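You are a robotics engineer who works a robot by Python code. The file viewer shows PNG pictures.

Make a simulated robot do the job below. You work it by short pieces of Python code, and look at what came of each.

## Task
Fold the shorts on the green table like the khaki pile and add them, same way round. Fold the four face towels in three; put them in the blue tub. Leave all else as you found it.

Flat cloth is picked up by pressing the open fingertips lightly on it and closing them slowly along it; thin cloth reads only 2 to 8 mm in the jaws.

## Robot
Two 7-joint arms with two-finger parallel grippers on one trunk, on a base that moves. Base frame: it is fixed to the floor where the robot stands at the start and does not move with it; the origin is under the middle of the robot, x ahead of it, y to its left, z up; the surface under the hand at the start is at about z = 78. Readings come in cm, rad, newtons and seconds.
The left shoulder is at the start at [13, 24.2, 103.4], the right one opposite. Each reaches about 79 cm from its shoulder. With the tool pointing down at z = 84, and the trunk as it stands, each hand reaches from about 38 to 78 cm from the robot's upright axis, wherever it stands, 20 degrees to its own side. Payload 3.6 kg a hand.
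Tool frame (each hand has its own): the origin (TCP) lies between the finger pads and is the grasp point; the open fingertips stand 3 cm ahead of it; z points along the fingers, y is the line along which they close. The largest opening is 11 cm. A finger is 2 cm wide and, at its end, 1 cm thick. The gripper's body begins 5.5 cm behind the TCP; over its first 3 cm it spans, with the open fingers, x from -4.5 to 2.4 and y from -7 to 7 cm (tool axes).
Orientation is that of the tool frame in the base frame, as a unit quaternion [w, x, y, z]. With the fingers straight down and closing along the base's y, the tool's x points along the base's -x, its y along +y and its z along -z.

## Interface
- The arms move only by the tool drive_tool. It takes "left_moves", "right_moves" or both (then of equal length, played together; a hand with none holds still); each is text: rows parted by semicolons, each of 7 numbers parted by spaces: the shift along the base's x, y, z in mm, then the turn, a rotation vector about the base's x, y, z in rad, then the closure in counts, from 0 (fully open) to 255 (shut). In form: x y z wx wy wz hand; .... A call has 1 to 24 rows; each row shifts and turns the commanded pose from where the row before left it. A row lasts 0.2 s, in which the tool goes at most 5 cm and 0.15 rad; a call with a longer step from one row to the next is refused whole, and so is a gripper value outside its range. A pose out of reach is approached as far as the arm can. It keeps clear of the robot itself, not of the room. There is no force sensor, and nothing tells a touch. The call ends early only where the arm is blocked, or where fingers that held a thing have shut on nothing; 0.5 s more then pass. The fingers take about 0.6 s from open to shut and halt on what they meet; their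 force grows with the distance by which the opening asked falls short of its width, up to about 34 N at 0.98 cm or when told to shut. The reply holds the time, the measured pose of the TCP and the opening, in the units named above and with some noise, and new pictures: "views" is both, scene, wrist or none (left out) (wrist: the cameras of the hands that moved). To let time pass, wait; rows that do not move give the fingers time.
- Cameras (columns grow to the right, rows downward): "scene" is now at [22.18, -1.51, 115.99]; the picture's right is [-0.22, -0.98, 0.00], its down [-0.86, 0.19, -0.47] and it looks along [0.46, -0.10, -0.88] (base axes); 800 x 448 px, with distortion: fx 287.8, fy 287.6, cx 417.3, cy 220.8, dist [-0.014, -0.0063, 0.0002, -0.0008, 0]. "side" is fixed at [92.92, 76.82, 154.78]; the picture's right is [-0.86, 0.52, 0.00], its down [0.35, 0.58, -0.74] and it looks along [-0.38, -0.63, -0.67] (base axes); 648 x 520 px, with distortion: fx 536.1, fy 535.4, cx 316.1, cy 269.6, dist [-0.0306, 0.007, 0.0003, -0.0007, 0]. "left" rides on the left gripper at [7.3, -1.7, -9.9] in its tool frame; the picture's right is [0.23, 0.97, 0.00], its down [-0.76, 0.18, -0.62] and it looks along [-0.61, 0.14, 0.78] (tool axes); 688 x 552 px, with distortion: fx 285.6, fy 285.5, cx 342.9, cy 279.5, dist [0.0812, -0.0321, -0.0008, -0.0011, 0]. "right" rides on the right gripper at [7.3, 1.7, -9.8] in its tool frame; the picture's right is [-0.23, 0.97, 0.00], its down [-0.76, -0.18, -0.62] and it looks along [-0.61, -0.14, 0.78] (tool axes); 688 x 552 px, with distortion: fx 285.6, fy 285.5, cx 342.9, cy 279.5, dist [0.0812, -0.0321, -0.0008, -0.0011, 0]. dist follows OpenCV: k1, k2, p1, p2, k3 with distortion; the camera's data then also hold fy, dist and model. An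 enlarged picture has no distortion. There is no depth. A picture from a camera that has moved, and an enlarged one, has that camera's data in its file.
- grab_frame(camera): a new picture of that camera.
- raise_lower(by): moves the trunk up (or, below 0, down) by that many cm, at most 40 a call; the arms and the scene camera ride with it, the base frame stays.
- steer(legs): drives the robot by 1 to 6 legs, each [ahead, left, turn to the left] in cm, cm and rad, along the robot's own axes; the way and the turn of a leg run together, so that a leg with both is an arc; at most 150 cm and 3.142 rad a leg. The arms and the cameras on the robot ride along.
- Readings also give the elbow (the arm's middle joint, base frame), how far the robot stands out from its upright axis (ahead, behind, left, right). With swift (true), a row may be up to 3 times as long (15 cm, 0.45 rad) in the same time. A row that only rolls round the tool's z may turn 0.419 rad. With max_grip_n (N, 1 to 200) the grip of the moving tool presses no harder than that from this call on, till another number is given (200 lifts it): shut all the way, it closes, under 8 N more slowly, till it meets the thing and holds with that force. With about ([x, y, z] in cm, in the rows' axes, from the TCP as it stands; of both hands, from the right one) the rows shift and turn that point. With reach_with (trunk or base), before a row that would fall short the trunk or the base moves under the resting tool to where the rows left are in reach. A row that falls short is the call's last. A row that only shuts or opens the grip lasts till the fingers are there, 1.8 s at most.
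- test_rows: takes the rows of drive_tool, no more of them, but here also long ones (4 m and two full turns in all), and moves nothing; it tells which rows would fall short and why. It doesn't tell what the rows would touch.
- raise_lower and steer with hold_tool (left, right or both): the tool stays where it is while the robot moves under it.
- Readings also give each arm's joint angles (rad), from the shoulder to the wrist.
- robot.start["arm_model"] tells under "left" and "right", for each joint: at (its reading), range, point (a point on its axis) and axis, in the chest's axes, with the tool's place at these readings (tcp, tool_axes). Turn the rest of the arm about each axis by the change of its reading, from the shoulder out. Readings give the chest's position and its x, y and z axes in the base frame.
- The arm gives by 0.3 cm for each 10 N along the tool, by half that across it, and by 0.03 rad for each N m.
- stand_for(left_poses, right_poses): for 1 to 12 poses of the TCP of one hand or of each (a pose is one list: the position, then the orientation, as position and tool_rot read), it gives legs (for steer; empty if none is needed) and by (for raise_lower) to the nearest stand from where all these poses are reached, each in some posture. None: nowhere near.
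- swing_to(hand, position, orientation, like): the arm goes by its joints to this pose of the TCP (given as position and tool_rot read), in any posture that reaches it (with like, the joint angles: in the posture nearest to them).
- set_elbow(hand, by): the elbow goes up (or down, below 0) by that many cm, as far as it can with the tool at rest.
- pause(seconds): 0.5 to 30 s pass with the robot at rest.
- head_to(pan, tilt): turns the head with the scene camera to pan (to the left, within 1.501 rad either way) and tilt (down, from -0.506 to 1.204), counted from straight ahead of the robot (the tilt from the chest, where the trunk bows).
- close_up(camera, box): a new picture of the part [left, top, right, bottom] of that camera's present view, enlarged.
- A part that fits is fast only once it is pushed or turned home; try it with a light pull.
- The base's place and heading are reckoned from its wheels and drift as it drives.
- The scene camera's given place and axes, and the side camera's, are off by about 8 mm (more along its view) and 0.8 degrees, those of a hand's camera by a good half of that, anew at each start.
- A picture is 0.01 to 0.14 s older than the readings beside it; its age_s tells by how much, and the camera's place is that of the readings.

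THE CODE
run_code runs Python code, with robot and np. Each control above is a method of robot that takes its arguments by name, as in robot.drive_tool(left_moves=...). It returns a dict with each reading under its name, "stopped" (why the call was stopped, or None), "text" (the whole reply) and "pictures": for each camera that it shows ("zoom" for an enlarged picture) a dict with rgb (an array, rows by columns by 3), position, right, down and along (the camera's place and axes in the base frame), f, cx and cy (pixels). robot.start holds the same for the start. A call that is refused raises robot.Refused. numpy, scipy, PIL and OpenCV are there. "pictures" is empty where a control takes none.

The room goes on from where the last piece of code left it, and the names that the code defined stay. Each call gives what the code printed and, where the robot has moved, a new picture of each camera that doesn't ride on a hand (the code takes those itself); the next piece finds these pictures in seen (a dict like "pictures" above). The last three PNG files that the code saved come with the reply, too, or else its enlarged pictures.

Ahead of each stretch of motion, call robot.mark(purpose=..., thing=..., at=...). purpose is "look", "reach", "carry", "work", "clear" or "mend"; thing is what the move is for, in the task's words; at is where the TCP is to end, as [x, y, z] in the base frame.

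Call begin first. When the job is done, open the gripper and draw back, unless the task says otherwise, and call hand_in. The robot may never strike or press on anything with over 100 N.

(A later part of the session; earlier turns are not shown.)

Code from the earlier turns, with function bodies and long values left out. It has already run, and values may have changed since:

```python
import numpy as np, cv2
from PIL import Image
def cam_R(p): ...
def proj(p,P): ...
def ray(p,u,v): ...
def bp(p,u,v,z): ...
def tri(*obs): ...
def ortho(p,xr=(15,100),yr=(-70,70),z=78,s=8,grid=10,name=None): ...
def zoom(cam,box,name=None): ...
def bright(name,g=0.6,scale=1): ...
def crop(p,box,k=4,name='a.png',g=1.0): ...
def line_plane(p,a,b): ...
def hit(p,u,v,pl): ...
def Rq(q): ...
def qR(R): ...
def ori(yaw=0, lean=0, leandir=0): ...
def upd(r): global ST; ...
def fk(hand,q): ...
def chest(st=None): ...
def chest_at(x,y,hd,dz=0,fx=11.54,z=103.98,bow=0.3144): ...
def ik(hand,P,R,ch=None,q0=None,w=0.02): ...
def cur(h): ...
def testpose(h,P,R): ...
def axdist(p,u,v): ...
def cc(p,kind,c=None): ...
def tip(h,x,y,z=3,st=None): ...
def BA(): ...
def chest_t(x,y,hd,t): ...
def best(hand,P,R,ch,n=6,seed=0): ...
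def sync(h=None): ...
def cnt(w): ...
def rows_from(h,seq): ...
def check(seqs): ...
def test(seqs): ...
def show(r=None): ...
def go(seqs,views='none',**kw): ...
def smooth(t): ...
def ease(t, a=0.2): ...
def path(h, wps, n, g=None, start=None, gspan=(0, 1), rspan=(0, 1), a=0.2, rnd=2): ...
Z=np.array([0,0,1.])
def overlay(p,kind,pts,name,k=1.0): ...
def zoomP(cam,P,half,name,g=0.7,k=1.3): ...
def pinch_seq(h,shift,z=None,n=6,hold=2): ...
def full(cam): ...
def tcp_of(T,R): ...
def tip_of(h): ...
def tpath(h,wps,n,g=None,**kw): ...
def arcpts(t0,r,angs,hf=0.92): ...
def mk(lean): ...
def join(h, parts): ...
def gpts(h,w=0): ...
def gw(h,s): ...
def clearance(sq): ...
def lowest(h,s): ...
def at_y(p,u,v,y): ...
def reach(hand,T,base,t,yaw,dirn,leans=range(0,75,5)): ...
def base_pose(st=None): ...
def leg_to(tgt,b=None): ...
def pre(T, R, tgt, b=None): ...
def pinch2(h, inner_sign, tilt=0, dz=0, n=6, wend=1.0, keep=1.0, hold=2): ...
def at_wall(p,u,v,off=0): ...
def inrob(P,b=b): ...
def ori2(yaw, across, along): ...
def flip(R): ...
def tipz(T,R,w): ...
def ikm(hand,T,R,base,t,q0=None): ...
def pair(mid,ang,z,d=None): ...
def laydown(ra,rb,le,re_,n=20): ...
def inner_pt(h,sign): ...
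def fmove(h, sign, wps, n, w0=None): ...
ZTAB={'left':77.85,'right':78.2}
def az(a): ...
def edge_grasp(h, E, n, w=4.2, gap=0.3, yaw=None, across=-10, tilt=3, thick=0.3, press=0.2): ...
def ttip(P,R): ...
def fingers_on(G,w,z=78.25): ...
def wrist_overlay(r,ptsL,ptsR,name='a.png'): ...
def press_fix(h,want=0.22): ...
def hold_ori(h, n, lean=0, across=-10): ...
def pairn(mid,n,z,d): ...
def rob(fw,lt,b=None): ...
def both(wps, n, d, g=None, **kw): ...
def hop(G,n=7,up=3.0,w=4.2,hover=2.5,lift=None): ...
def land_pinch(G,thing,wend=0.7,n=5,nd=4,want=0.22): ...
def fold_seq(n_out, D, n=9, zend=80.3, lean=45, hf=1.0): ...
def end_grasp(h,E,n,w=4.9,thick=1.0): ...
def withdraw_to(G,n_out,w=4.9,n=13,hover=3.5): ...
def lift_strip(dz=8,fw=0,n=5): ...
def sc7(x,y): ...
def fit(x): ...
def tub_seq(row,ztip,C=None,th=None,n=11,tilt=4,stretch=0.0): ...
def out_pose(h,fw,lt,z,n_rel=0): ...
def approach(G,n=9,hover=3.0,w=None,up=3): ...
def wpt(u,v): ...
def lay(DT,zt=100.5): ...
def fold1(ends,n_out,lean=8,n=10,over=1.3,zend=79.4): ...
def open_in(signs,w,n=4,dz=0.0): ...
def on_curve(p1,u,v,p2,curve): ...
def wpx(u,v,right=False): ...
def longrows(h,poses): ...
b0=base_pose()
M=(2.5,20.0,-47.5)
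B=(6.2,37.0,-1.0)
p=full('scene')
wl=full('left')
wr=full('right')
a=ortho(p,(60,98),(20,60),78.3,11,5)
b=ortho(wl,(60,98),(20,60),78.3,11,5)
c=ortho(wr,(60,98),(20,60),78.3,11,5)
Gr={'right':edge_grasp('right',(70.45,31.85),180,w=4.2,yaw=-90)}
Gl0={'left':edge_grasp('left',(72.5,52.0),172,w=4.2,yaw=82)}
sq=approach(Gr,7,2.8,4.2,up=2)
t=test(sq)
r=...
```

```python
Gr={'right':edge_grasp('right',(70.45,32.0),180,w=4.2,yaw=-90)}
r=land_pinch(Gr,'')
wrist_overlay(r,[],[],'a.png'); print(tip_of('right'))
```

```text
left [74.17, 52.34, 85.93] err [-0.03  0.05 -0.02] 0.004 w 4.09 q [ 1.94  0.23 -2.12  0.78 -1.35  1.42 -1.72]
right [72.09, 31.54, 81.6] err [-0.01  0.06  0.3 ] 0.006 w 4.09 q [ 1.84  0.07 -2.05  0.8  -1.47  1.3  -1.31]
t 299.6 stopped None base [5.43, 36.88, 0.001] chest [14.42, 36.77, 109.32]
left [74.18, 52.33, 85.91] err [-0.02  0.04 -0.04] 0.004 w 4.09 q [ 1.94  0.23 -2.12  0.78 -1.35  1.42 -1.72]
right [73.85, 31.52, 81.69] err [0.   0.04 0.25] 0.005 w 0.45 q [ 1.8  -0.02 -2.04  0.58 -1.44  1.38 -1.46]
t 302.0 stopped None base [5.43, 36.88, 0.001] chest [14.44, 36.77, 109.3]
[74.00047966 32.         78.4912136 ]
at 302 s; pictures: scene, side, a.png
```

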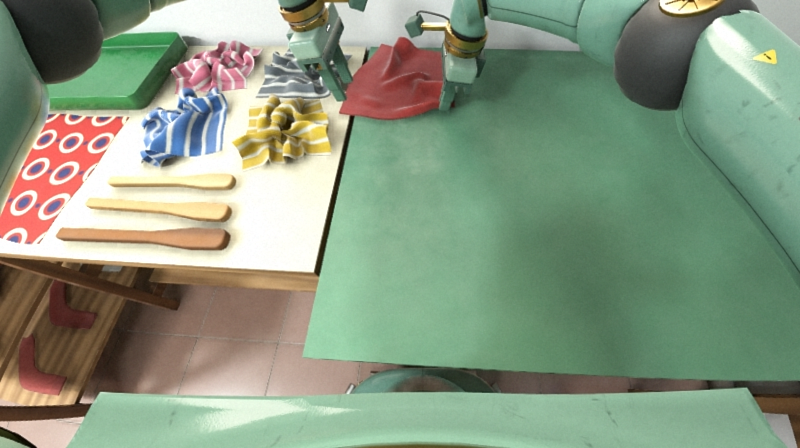

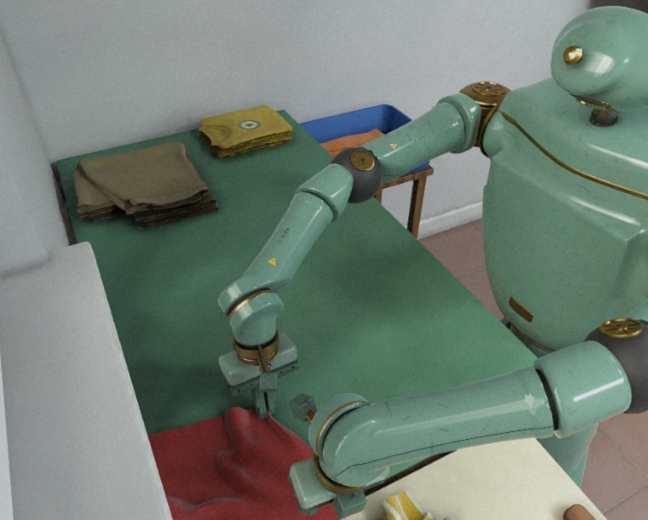

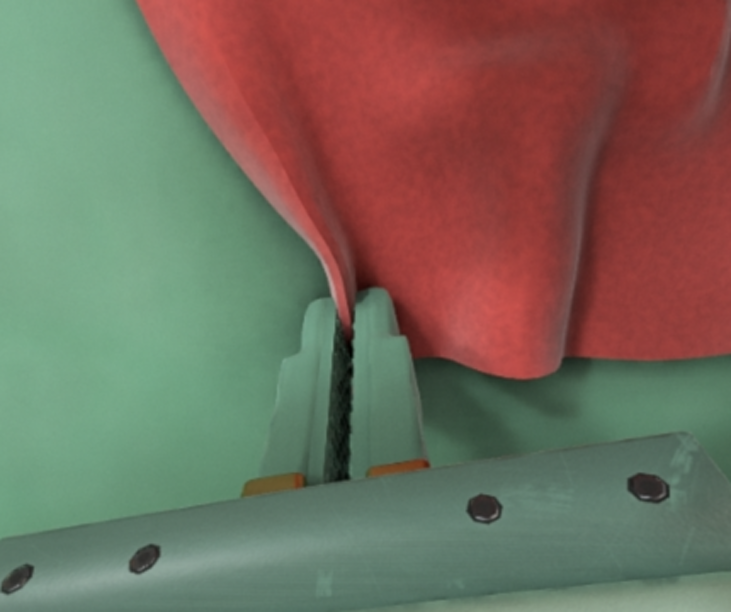

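```python
Gl={'left':edge_grasp('left',(71.3,46.8),175,w=4.2,yaw=85)}
t0=tip_of('right')
sq={'right':tpath('right',[(t0+np.array([-0.8,-1.3,0.8]),None),(np.array([71.5,27.0,79.3]),hold_ori('right',0,0))],6)}
sq['left']=tpath('left',[(ttip(Gl['left'][0],Gl['left'][1])+3.0*Z,Gl['left'][1])],6)
t=test(sq); print(t,clearance(sq))
if 'every' in t:
    robot.mark(purpose='work',thing='red face towel, draw onto the green table',at=[float(v) for v in sq['right'][-1][0]])
    r=go(sq,'wrist')
    wrist_overlay(r,fingers_on(Gl['left'],4.2),[],'a.png')
    wl=cc(r['pictures']['left'],'left'); ortho(wl,(62,84),(36,58),78.3,28,2,'o.png')
```

```text
every row is in reach [4.5, 4.3, 4.2, 4.2, 4.2, 4.2]
left [72.98, 47.21, 83.94] err [-0.01  0.03 -0.01] 0.008 w 4.09 q [ 1.92  0.17 -2.1   0.85 -1.37  1.33 -1.5 ]
right [71.51, 26.62, 82.26] err [0.01 0.14 0.01] 0.001 w 0.42 q [ 1.87  0.19 -2.05  0.9  -1.45  1.35 -1.38]
t 303.6 stopped None base [5.43, 36.88, 0.001] chest [14.52, 36.77, 109.29]
at 304 s; pictures: scene, side, a.png, o.png
```

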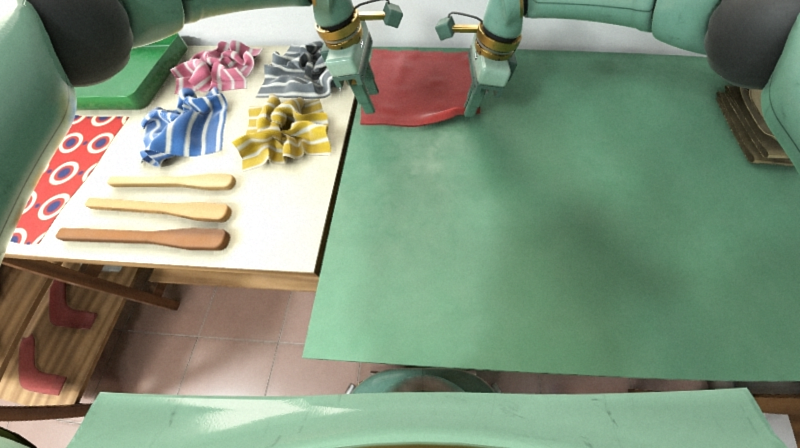

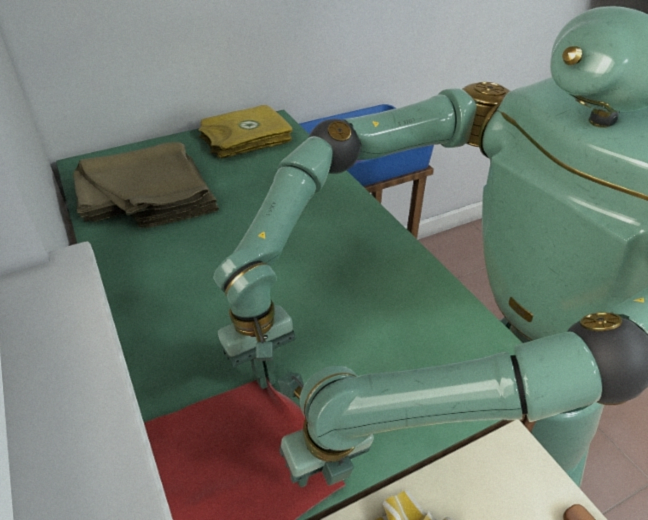

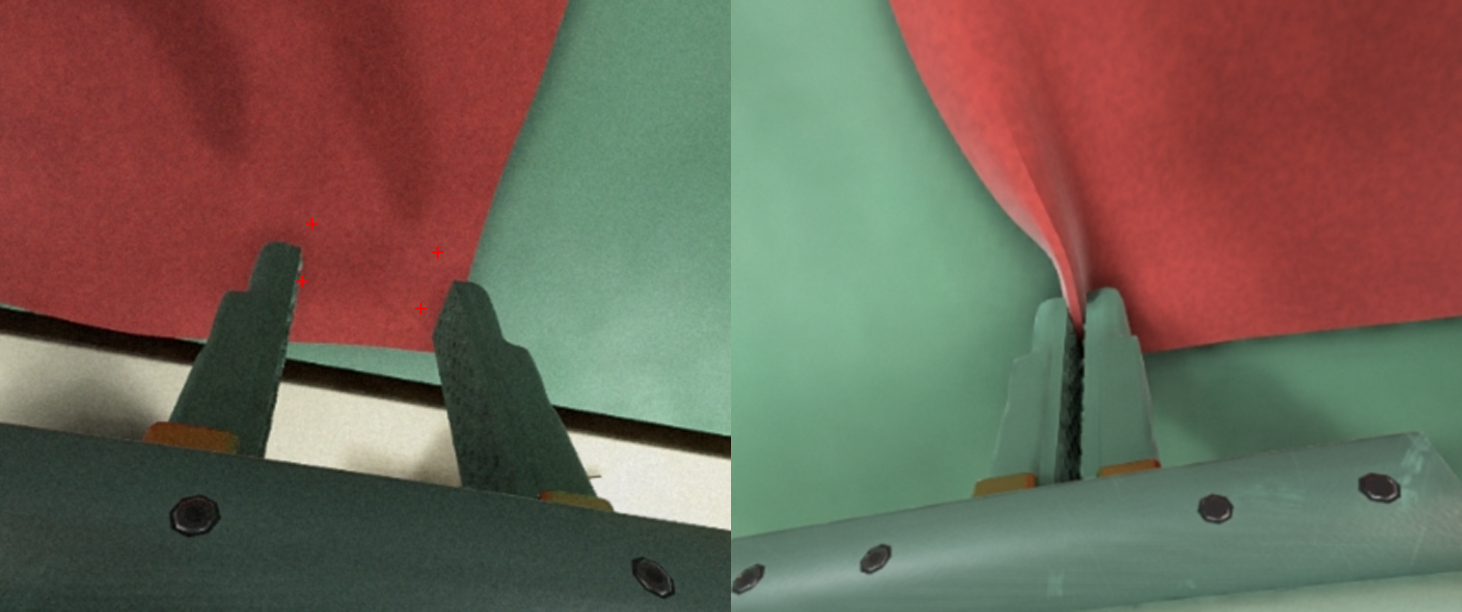

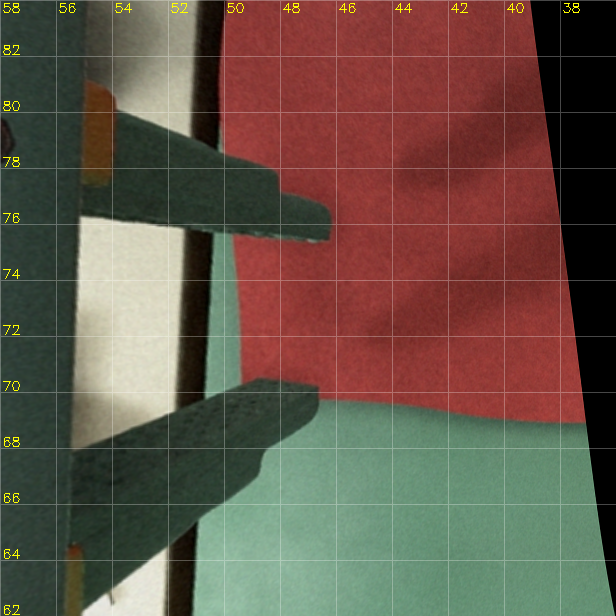

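```python
Gl={'left':edge_grasp('left',(69.7,47.0),179,w=4.2,yaw=89)}
robot.mark(purpose='reach',thing='red face towel, near left corner',at=[float(v) for v in Gl['left'][0]])
sq={'left':path('left',[(Gl['left'][0]+1.6*Z,None),(Gl['left'][0],Gl['left'][1])],5,rspan=(0,.6))}
print(test(sq),clearance(sq)); r=go(sq)
dz=press_fix('left',0.22); s=pinch2('left',Gl['left'][2],0,0,n=5,wend=0.7,hold=0)
r=go({'left':[(P+dz*Z,R,g) for P,R,g in s]},'wrist')
wrist_overlay(r,[],[],'a.png'); print(tip_of('left'),tip_of('right'))
z=zoomP('scene',(82,37,78.3),80,'b.png')
```

```text
every row is in reach [4.2, 4.3, 4.4, 4.4, 4.5]
left [71.36, 47.53, 81.31] err [0.   0.04 0.36] 0.012 w 4.09 q [ 1.9   0.23 -2.12  0.99 -1.41  1.21 -1.31]
right [71.42, 26.51, 82.36] err [-0.08  0.03  0.11] 0.004 w 0.42 q [ 1.87  0.2  -2.05  0.9  -1.46  1.35 -1.37]
t 304.9 stopped None base [5.43, 36.88, 0.001] chest [14.38, 36.71, 109.33]
left [73.15, 47.52, 81.43] err [0.05 0.06 0.28] 0.006 w 0.59 q [ 1.86  0.16 -2.1   0.82 -1.38  1.29 -1.43]
right [71.45, 26.52, 82.33] err [-0.05  0.04  0.08] 0.004 w 0.42 q [ 1.87  0.2  -2.05  0.9  -1.46  1.35 -1.37]
t 311.2 stopped None base [5.43, 36.88, 0.001] chest [14.43, 36.72, 109.3]
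[73.24993891 46.93803559 78.2012136 ] [71.5 27.  79.3]
at 311 s; pictures: scene, side, a.png, b.png
```

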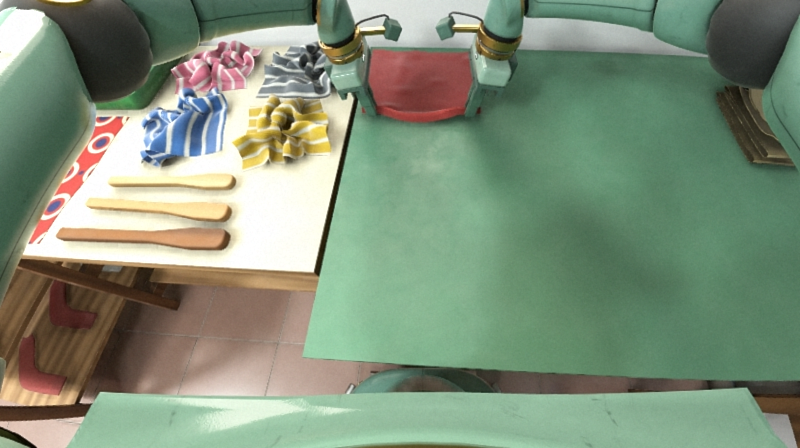

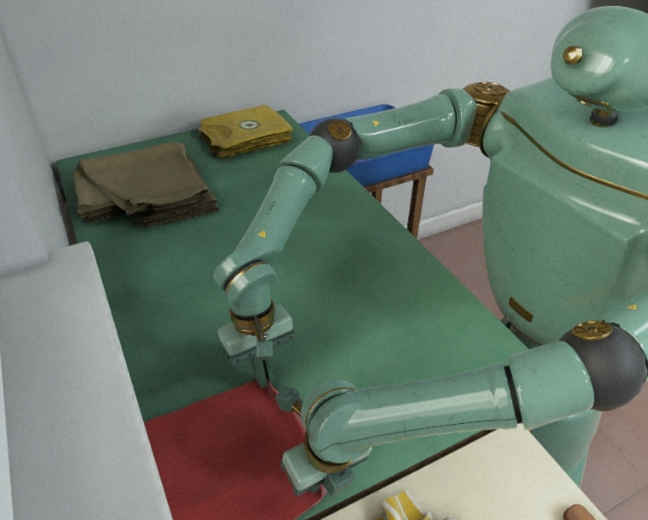

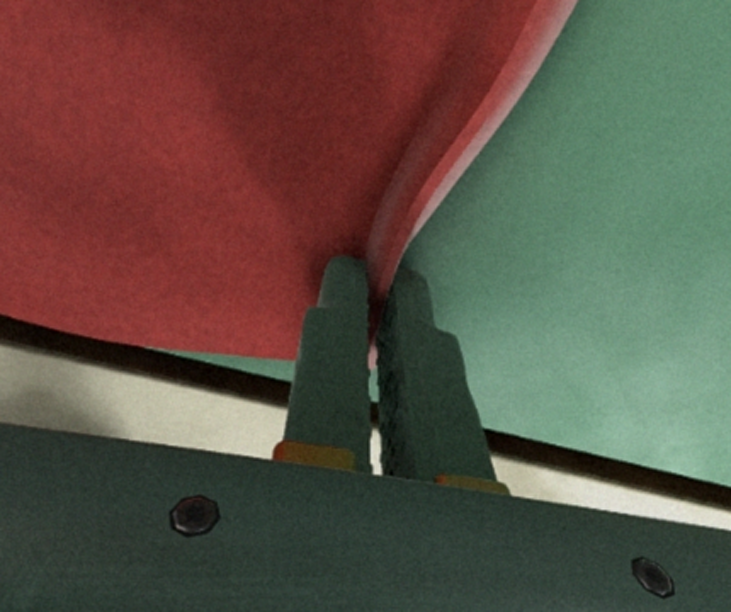

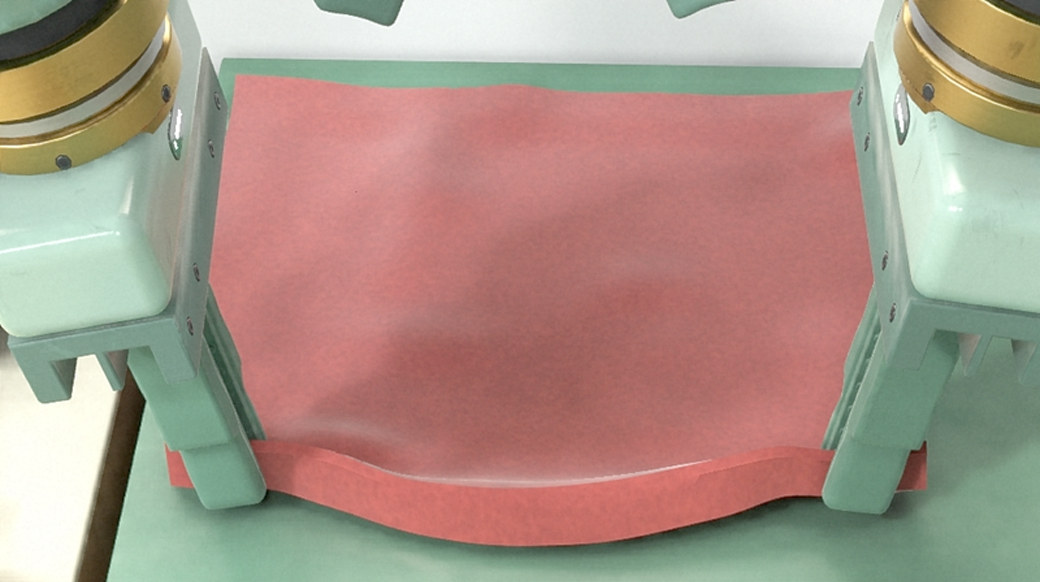

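```python
WC=np.array([57.7,33.0,0.]); N0=0; DT=20.1
sq=both([(11.5,2.0,80.3,None),(4,0,80.5,None),(-9.5,0,80.4,0)],12,DT,a=0.15)
t=test(sq); print(t,clearance(sq))
if 'every' in t:
    robot.mark(purpose='carry',thing='red face towel, slide to the middle of the table',at=[float(v) for v in sq['left'][-1][0]])
    r=go(sq,'wrist'); wrist_overlay(r,[],[],'a.png')
    p=full('scene'); q=full('side')
    a=ortho(p,(38,80),(10,56),78.3,14,5); b=ortho(q,(38,80),(10,56),78.3,14,5)
    Image.fromarray(np.hstack([a,b])).save('o.png'); print(tip_of('left'),tip_of('right'))
    wl=full('left'); wr=full('right')
    a=ortho(wl,(42,74),(16,50),78.3,19,2); b=ortho(wr,(42,74),(16,50),78.3,19,2)
    Image.fromarray(np.hstack([a,b])).save('o2.png')
```

```text
every row is in reach [4.6, 4.9, 4.9, 4.9, 4.7, 4.6, 4.6, 4.6, 4.6, 4.6, 4.6, 4.6]
left [48.15, 43.52, 83.4] err [-0.05 -0.05  0.05] 0.012 w 0.56 q [ 2.2   0.39 -2.24  2.09 -1.73  0.91 -0.26]
right [48.15, 22.52, 83.72] err [-0.05  0.09  0.02] 0.004 w 0.42 q [ 2.15  0.7  -2.19  2.18 -1.85  1.09 -0.48]
t 314.1 stopped None base [5.43, 36.88, 0.001] chest [14.45, 36.76, 109.32]
[48.2  43.05 80.4 ] [48.2  22.95 80.75]
at 314 s; pictures: scene, side, a.png, o.png, o2.png
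```

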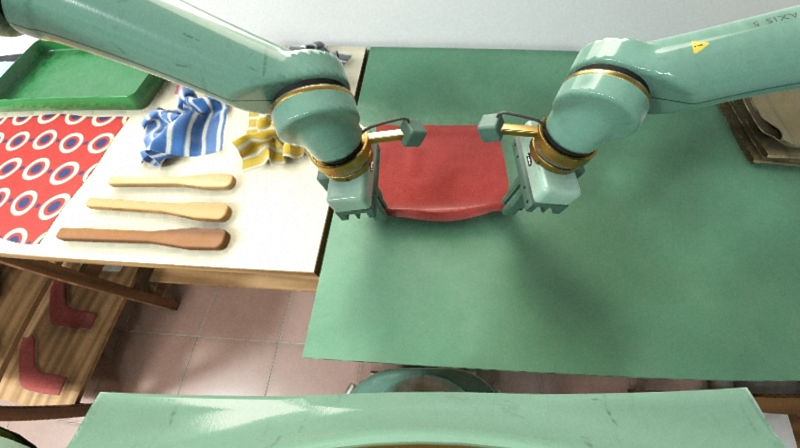

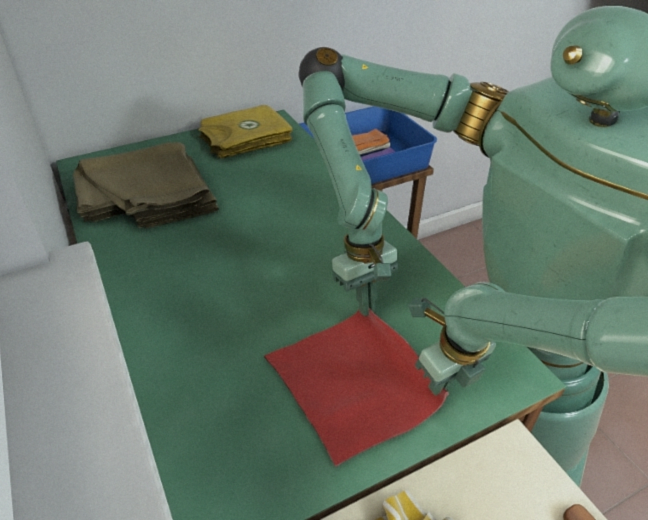

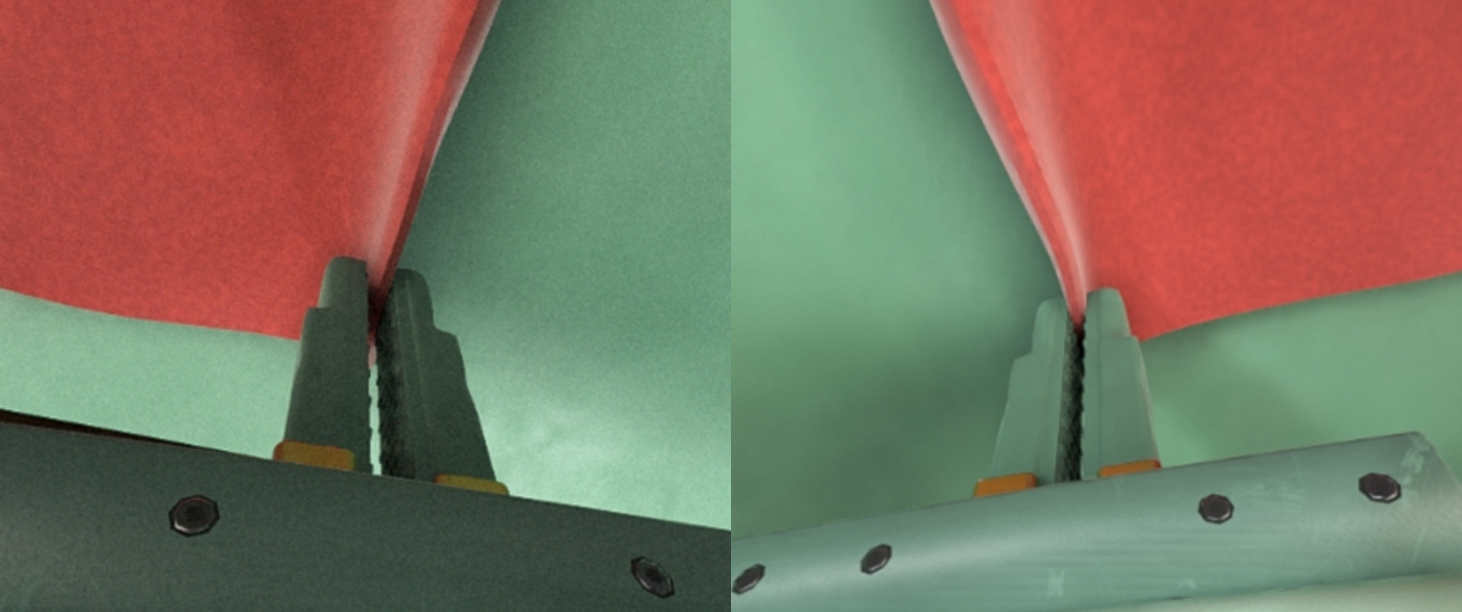

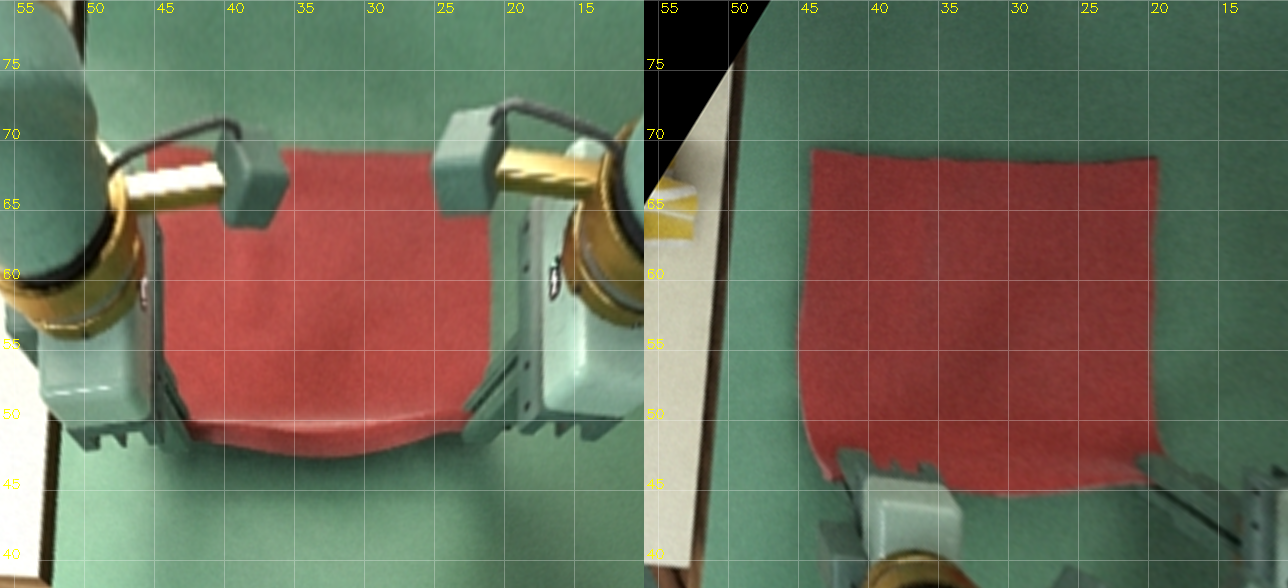

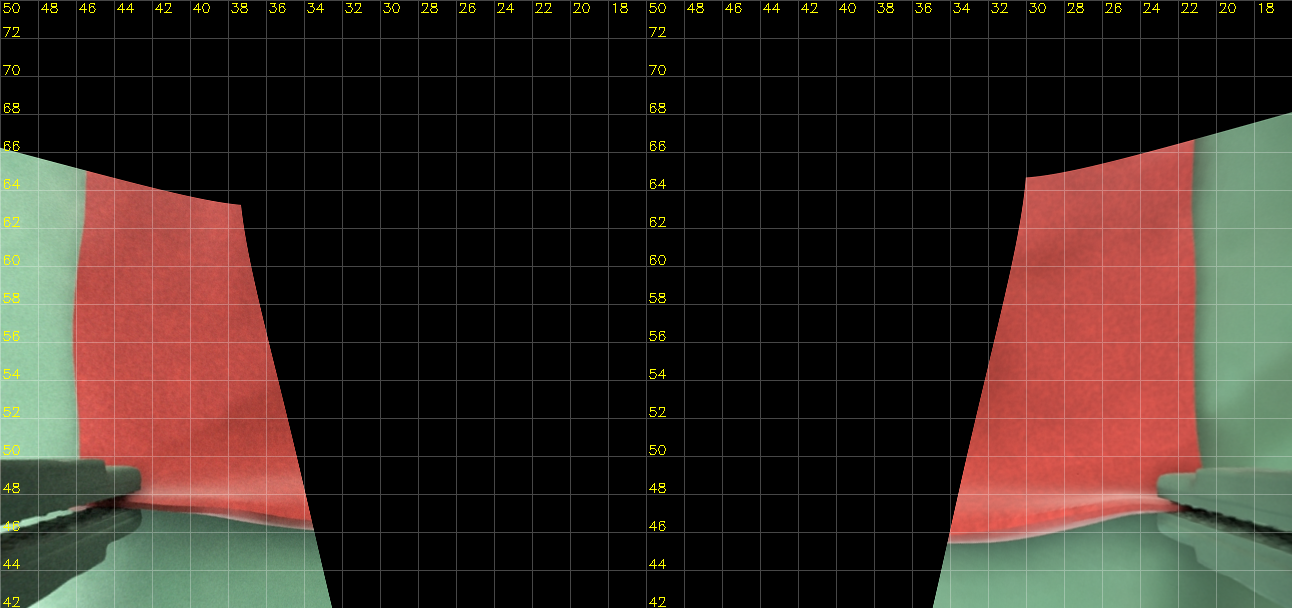

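```python
ends={'left':(57.6,43.55),'right':(57.4,23.45)}
sq={}
for h in ('left','right'):
    t0=tip_of(h); dz=ZTAB[h]-77.85; E=np.r_[ends[h],0]; d=np.r_[(E-t0)[:2],0]
    def P(s,z): q=t0+d*s; q[2]=z+dz; return q
    sq[h]=tpath(h,[(P(0.12,82.0),None),(P(0.38,83.0),None),(P(0.73,82.7),None),(P(1,79.9),hold_ori(h,0,-35))],9,a=0.15)
t=test(sq); print(t,clearance(sq))
if 'every' in t:
    robot.mark(purpose='work',thing='red face towel, first fold',at=[float(v) for v in sq['left'][-1][0]])
    r=go(sq,'wrist'); wrist_overlay(r,[],[],'a.png')
    p=full('scene'); q=full('side')
    a=ortho(p,(38,80),(10,56),78.8,14,5); b=ortho(q,(38,80),(10,56),78.8,14,5)
    Image.fromarray(np.hstack([a,b])).save('o.png')
```

```text
every row is in reach [4.6, 4.6, 4.6, 4.6, 4.6, 4.6, 4.6, 4.6, 4.6]
left [59.32, 44.11, 82.35] err [0.03 0.04 0.03] 0.008 w 0.56 q [ 1.87  0.12 -2.19  0.92 -1.19  1.84 -1.55]
right [59.1, 23.06, 82.71] err [0.01 0.13 0.04] 0.005 w 0.42 q [ 1.9   0.29 -2.18  1.05 -1.26  1.84 -1.58]
t 316.4 stopped None base [5.43, 36.88, 0.001] chest [14.47, 36.77, 109.31]
at 316 s; pictures: scene, side, a.png, o.png
```

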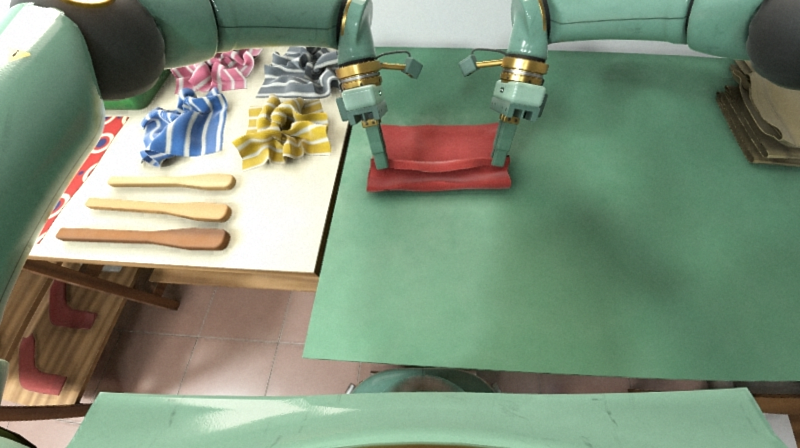

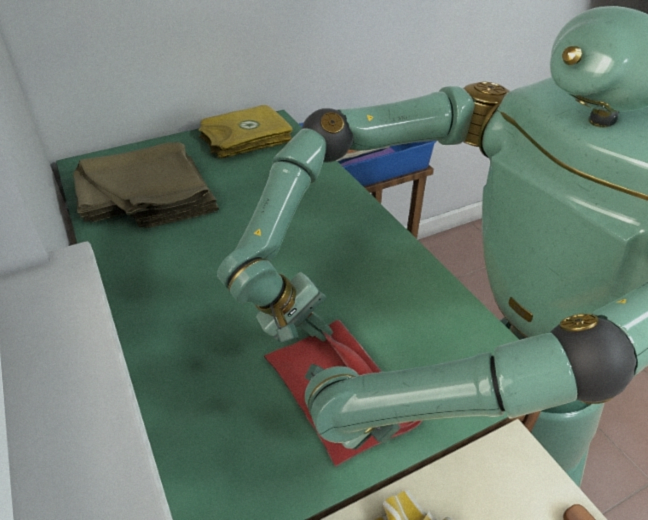

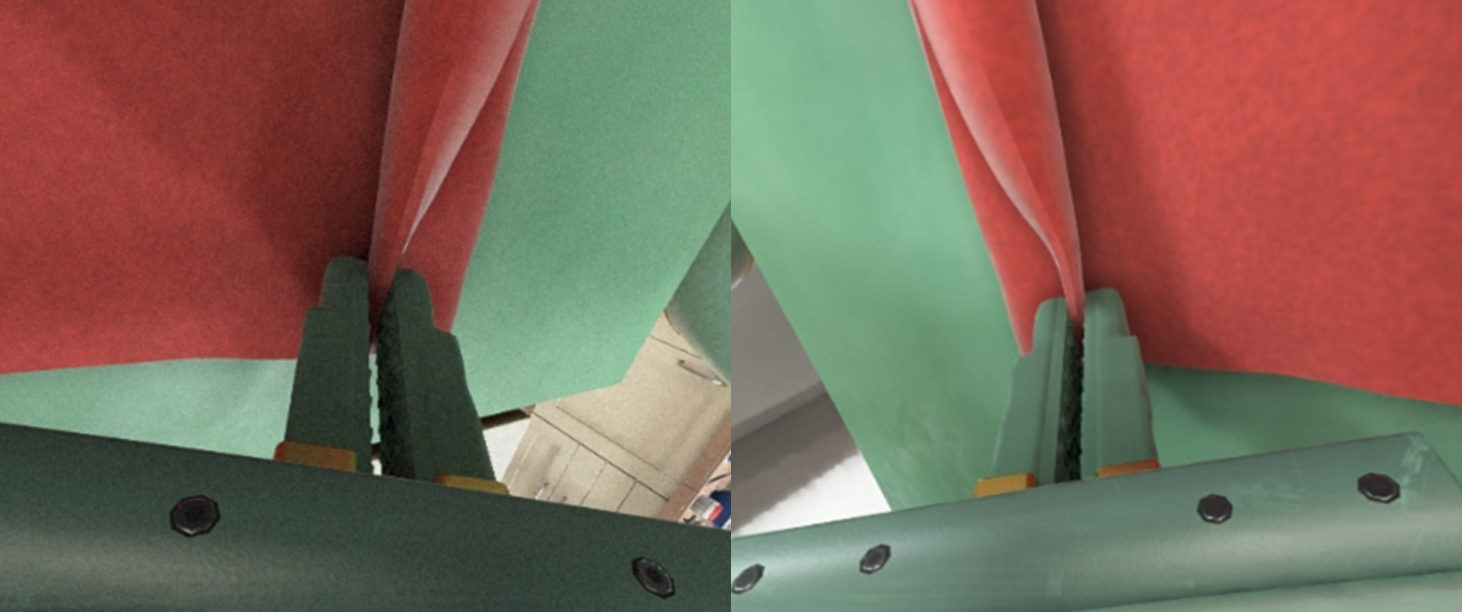

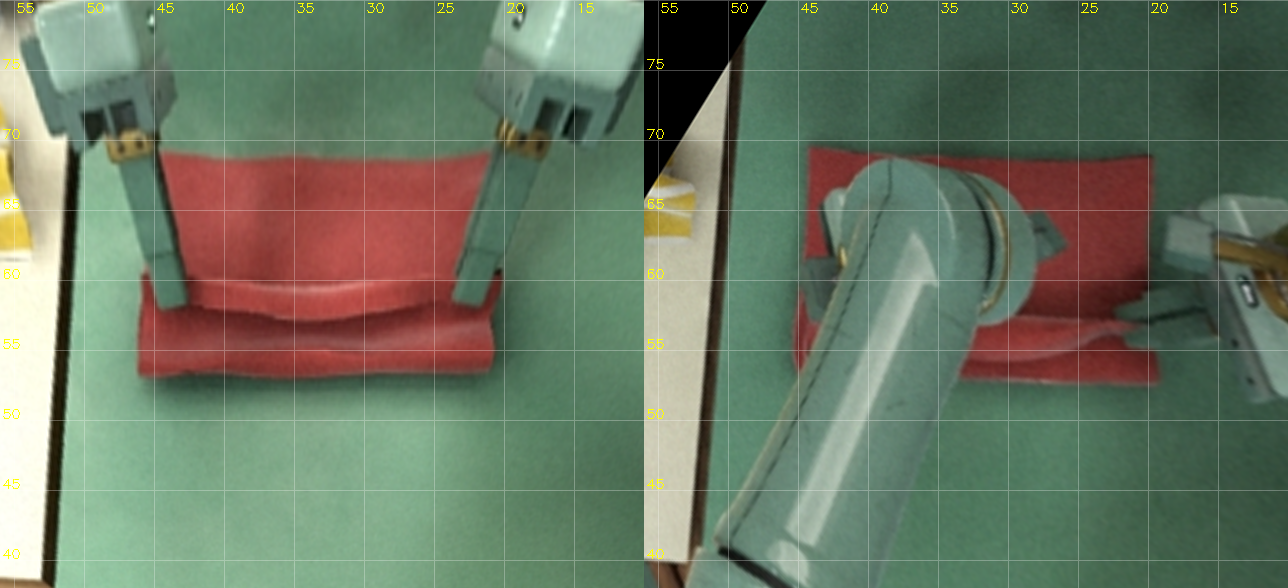

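```python
sq1=open_in({'left':-1,'right':1},4.5)
t=test(sq1); print(t)
robot.mark(purpose='clear',thing='red face towel',at=[float(v) for v in sq1['left'][-1][0]])
r=go(sq1,'wrist'); wrist_overlay(r,[],[],'a.png')
z=zoomP('scene',(59,33,79),90,'b.png')
```

```text
every row is in reach
left [57.72, 44.03, 83.45] err [ 0.04 -0.04 -0.  ] 0.007 w 4.44 q [ 1.92  0.18 -2.17  1.06 -1.18  1.78 -1.45]
right [57.43, 22.99, 83.83] err [ 0.01  0.06 -0.01] 0.004 w 4.51 q [ 1.94  0.34 -2.16  1.18 -1.26  1.81 -1.5 ]
t 317.5 stopped None base [5.43, 36.88, 0.001] chest [14.46, 36.76, 109.31]
at 318 s; pictures: scene, side, a.png, b.png
```

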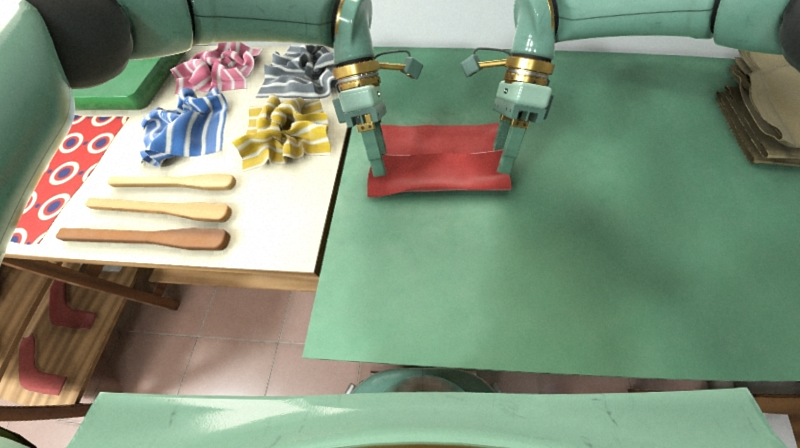

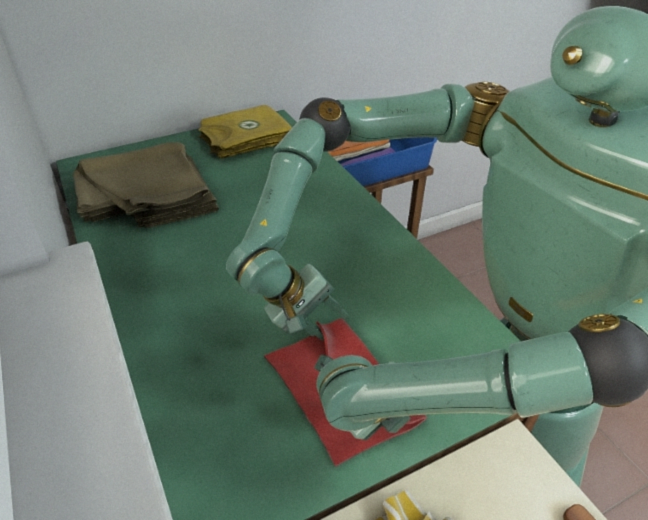

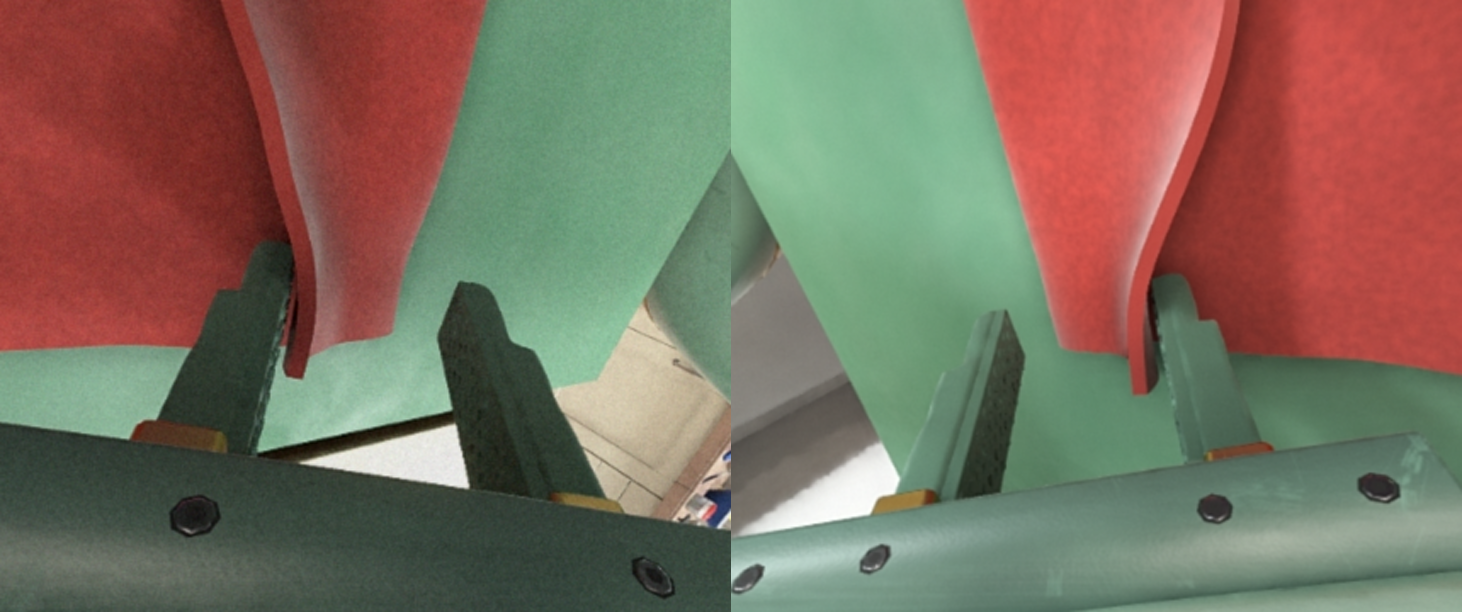

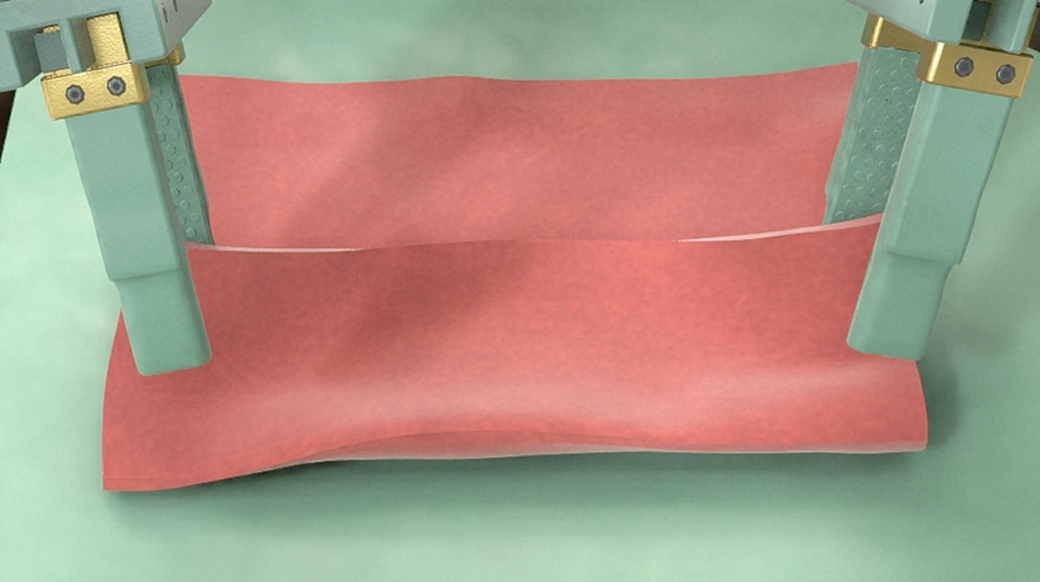

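```python
G={'left':edge_grasp('left',(69.3,43.1),-2,w=4.0),'right':edge_grasp('right',(68.9,23.3),0,w=4.0)}
sq={}
for h in G:
    t0=tip_of(h); t1=ttip(G[h][0],G[h][1]); e=az(0)
    sq[h]=join(h,[lambda h:tpath(h,[(t0+e*3.8+Z*0.9,hold_ori(h,0,-26))],4,a=0),
                  lambda h:tpath(h,[(t0+e*7.5+Z*1.6,None),(t1+Z*2.6,G[h][1])],6,cnt(4.0),a=0.1)])
t=test(sq); print(t,clearance(sq))
print([np.round(s[0]+s[1].apply([0,-2.25,3]),1).tolist() for s in sq['left']]); print([np.round(s[0]+s[1].apply([0,2.25,3]),1).tolist() for s in sq['left']])
if 'every' in t:
    robot.mark(purpose='reach',thing='red face towel, far corners',at=[float(v) for v in G['left'][0]])
    r=go(sq,'wrist')
    wrist_overlay(r,fingers_on(G['left'],4.0),fingers_on(G['right'],4.0),'a.png')
    p=full('scene'); q=full('side')
    a=ortho(p,(38,80),(10,56),78.8,14,5); b=ortho(q,(38,80),(10,56),78.8,14,5)
    Image.fromarray(np.hstack([a,b])).save('o.png')
```

```text
every row is in reach [4.6, 4.6, 4.6, 4.6, 4.6, 4.5, 4.5, 4.4, 4.3, 4.2]
[[58.8, 43.6, 80.0], [59.8, 43.6, 80.3], [60.8, 43.6, 80.6], [61.8, 43.6, 80.9], [62.9, 43.5, 81.3], [64.5, 43.5, 81.6], [66.0, 43.4, 81.7], [67.5, 43.3, 81.3], [68.9, 43.2, 80.8], [69.8, 43.1, 80.5]]
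[[55.0, 43.6, 82.5], [55.9, 43.6, 82.6], [56.9, 43.6, 82.8], [57.8, 43.6, 82.9], [58.8, 43.6, 83.0], [60.2, 43.6, 83.1], [61.7, 43.5, 82.8], [63.1, 43.4, 82.2], [64.4, 43.3, 81.3], [65.4, 43.2, 80.7]]
left [67.86, 43.7, 83.48] err [ 0.09  0.03 -0.07] 0.004 w 4.13 q [ 1.97  0.17 -2.15  1.06 -1.32  1.31 -1.29]
right [67.33, 22.89, 83.91] err [-0.02  0.11  0.01] 0.003 w 3.92 q [ 1.98  0.38 -2.09  1.21 -1.44  1.33 -1.28]
t 320.2 stopped None base [5.43, 36.88, 0.001] chest [14.49, 36.76, 109.31]
at 320 s; pictures: scene, side, a.png, o.png
```

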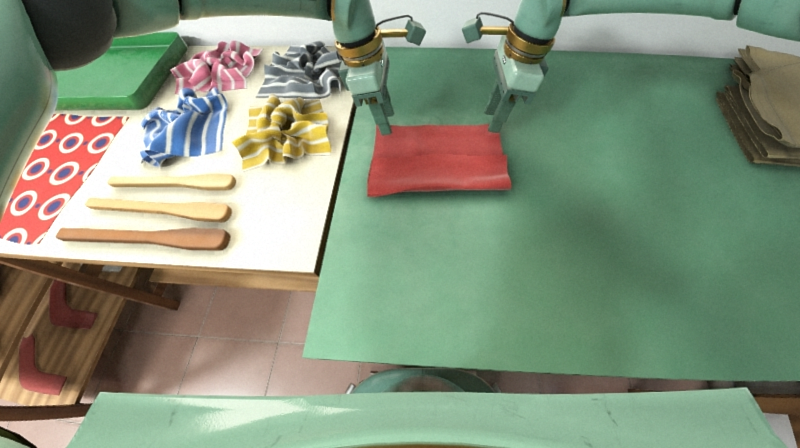

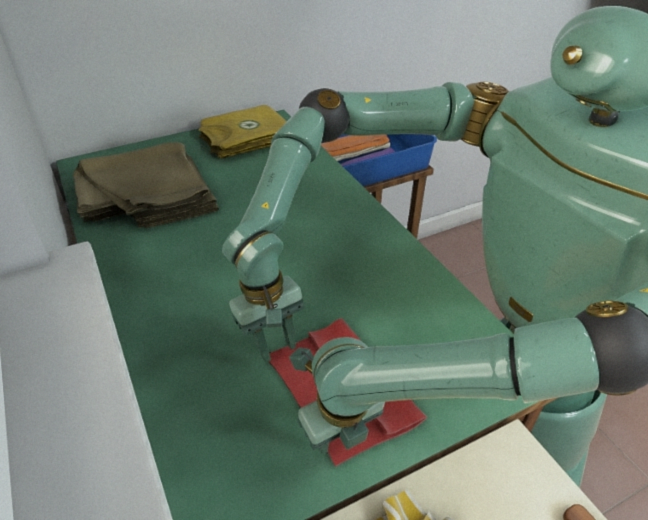

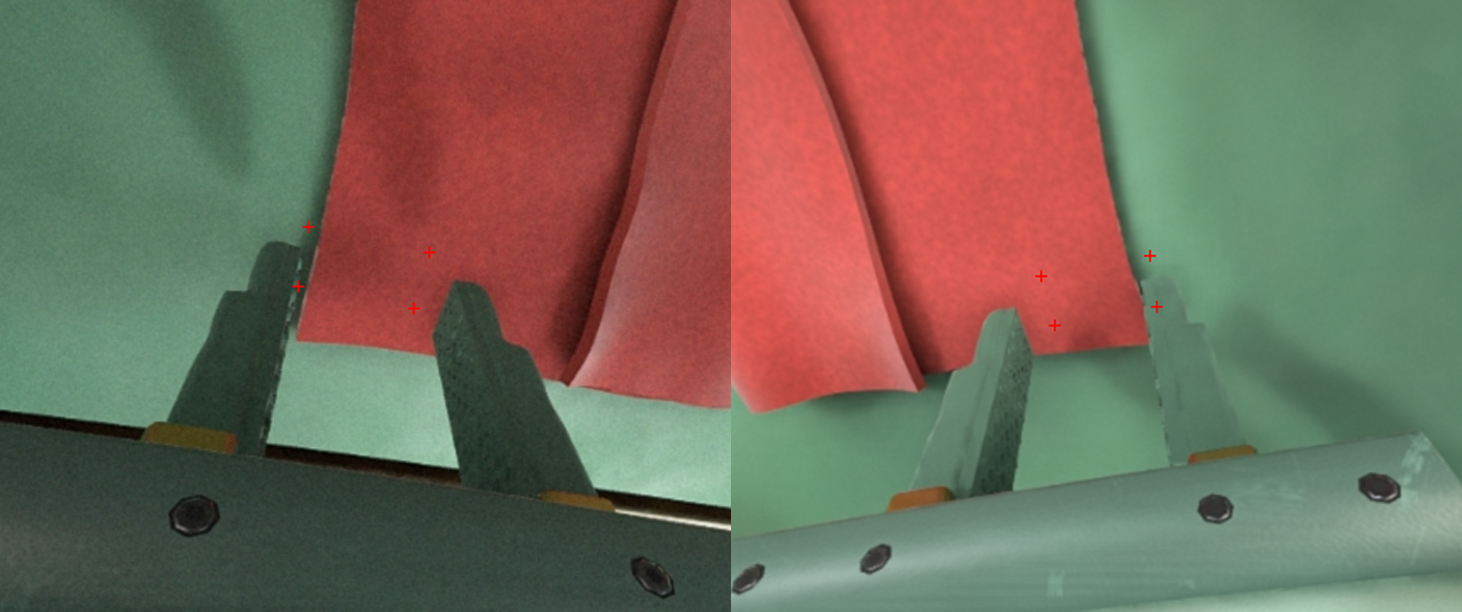

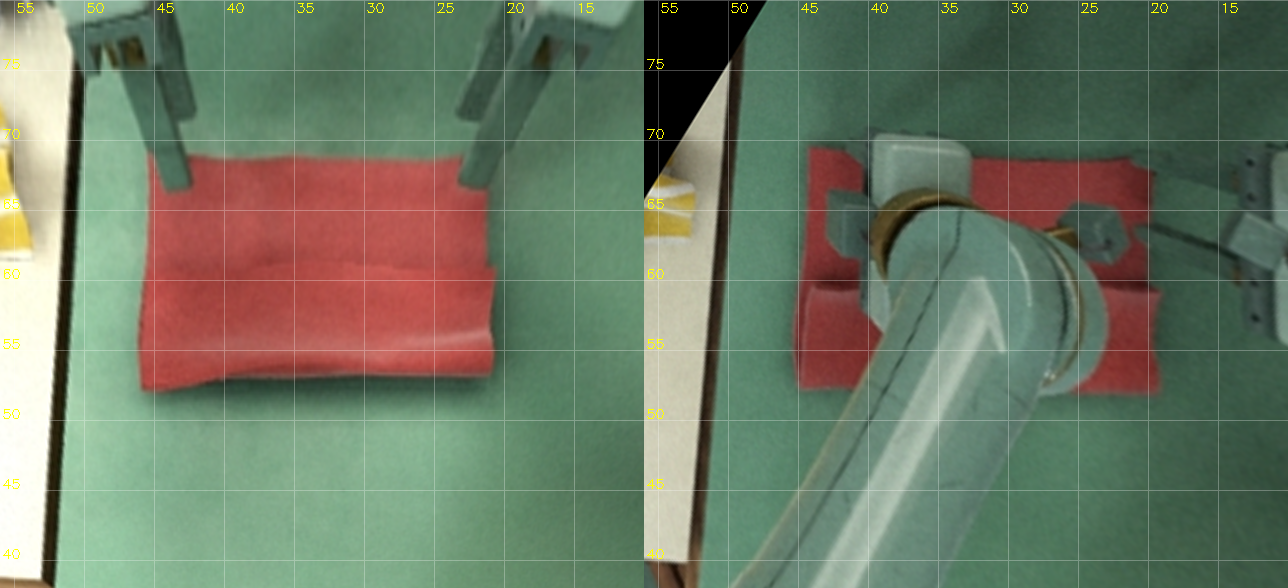

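```python
G={'left':edge_grasp('left',(69.25,43.1),-2,w=4.0),'right':edge_grasp('right',(68.95,23.3),0,w=4.0)}
r=land_pinch(G,'')
wrist_overlay(r,[],[],'a.png')
print(tip_of('left'),tip_of('right'))
```

```text
left [67.74, 43.71, 81.34] err [0.02 0.04 0.39] 0.004 w 3.85 q [ 1.92  0.16 -2.15  1.03 -1.33  1.28 -1.28]
right [67.34, 22.89, 81.57] err [-0.06  0.11  0.27] 0.003 w 3.88 q [ 1.94  0.36 -2.12  1.18 -1.42  1.28 -1.29]
t 321.6 stopped None base [5.43, 36.88, 0.001] chest [14.36, 36.76, 109.33]
left [66.15, 43.69, 81.44] err [ 0.08 -0.04  0.26] 0.009 w 0.66 q [ 1.95  0.2  -2.15  1.16 -1.35  1.22 -1.19]
right [65.73, 22.89, 81.67] err [-0.02  0.11  0.28] 0.006 w 0.45 q [ 1.96  0.4  -2.13  1.29 -1.44  1.24 -1.21]
t 328.1 stopped None base [5.43, 36.88, 0.001] chest [14.41, 36.77, 109.33]
[65.90156136 43.21693005 78.22598   ] [65.59952034 23.3        78.43775159]
at 328 s; pictures: scene, side, a.png
```

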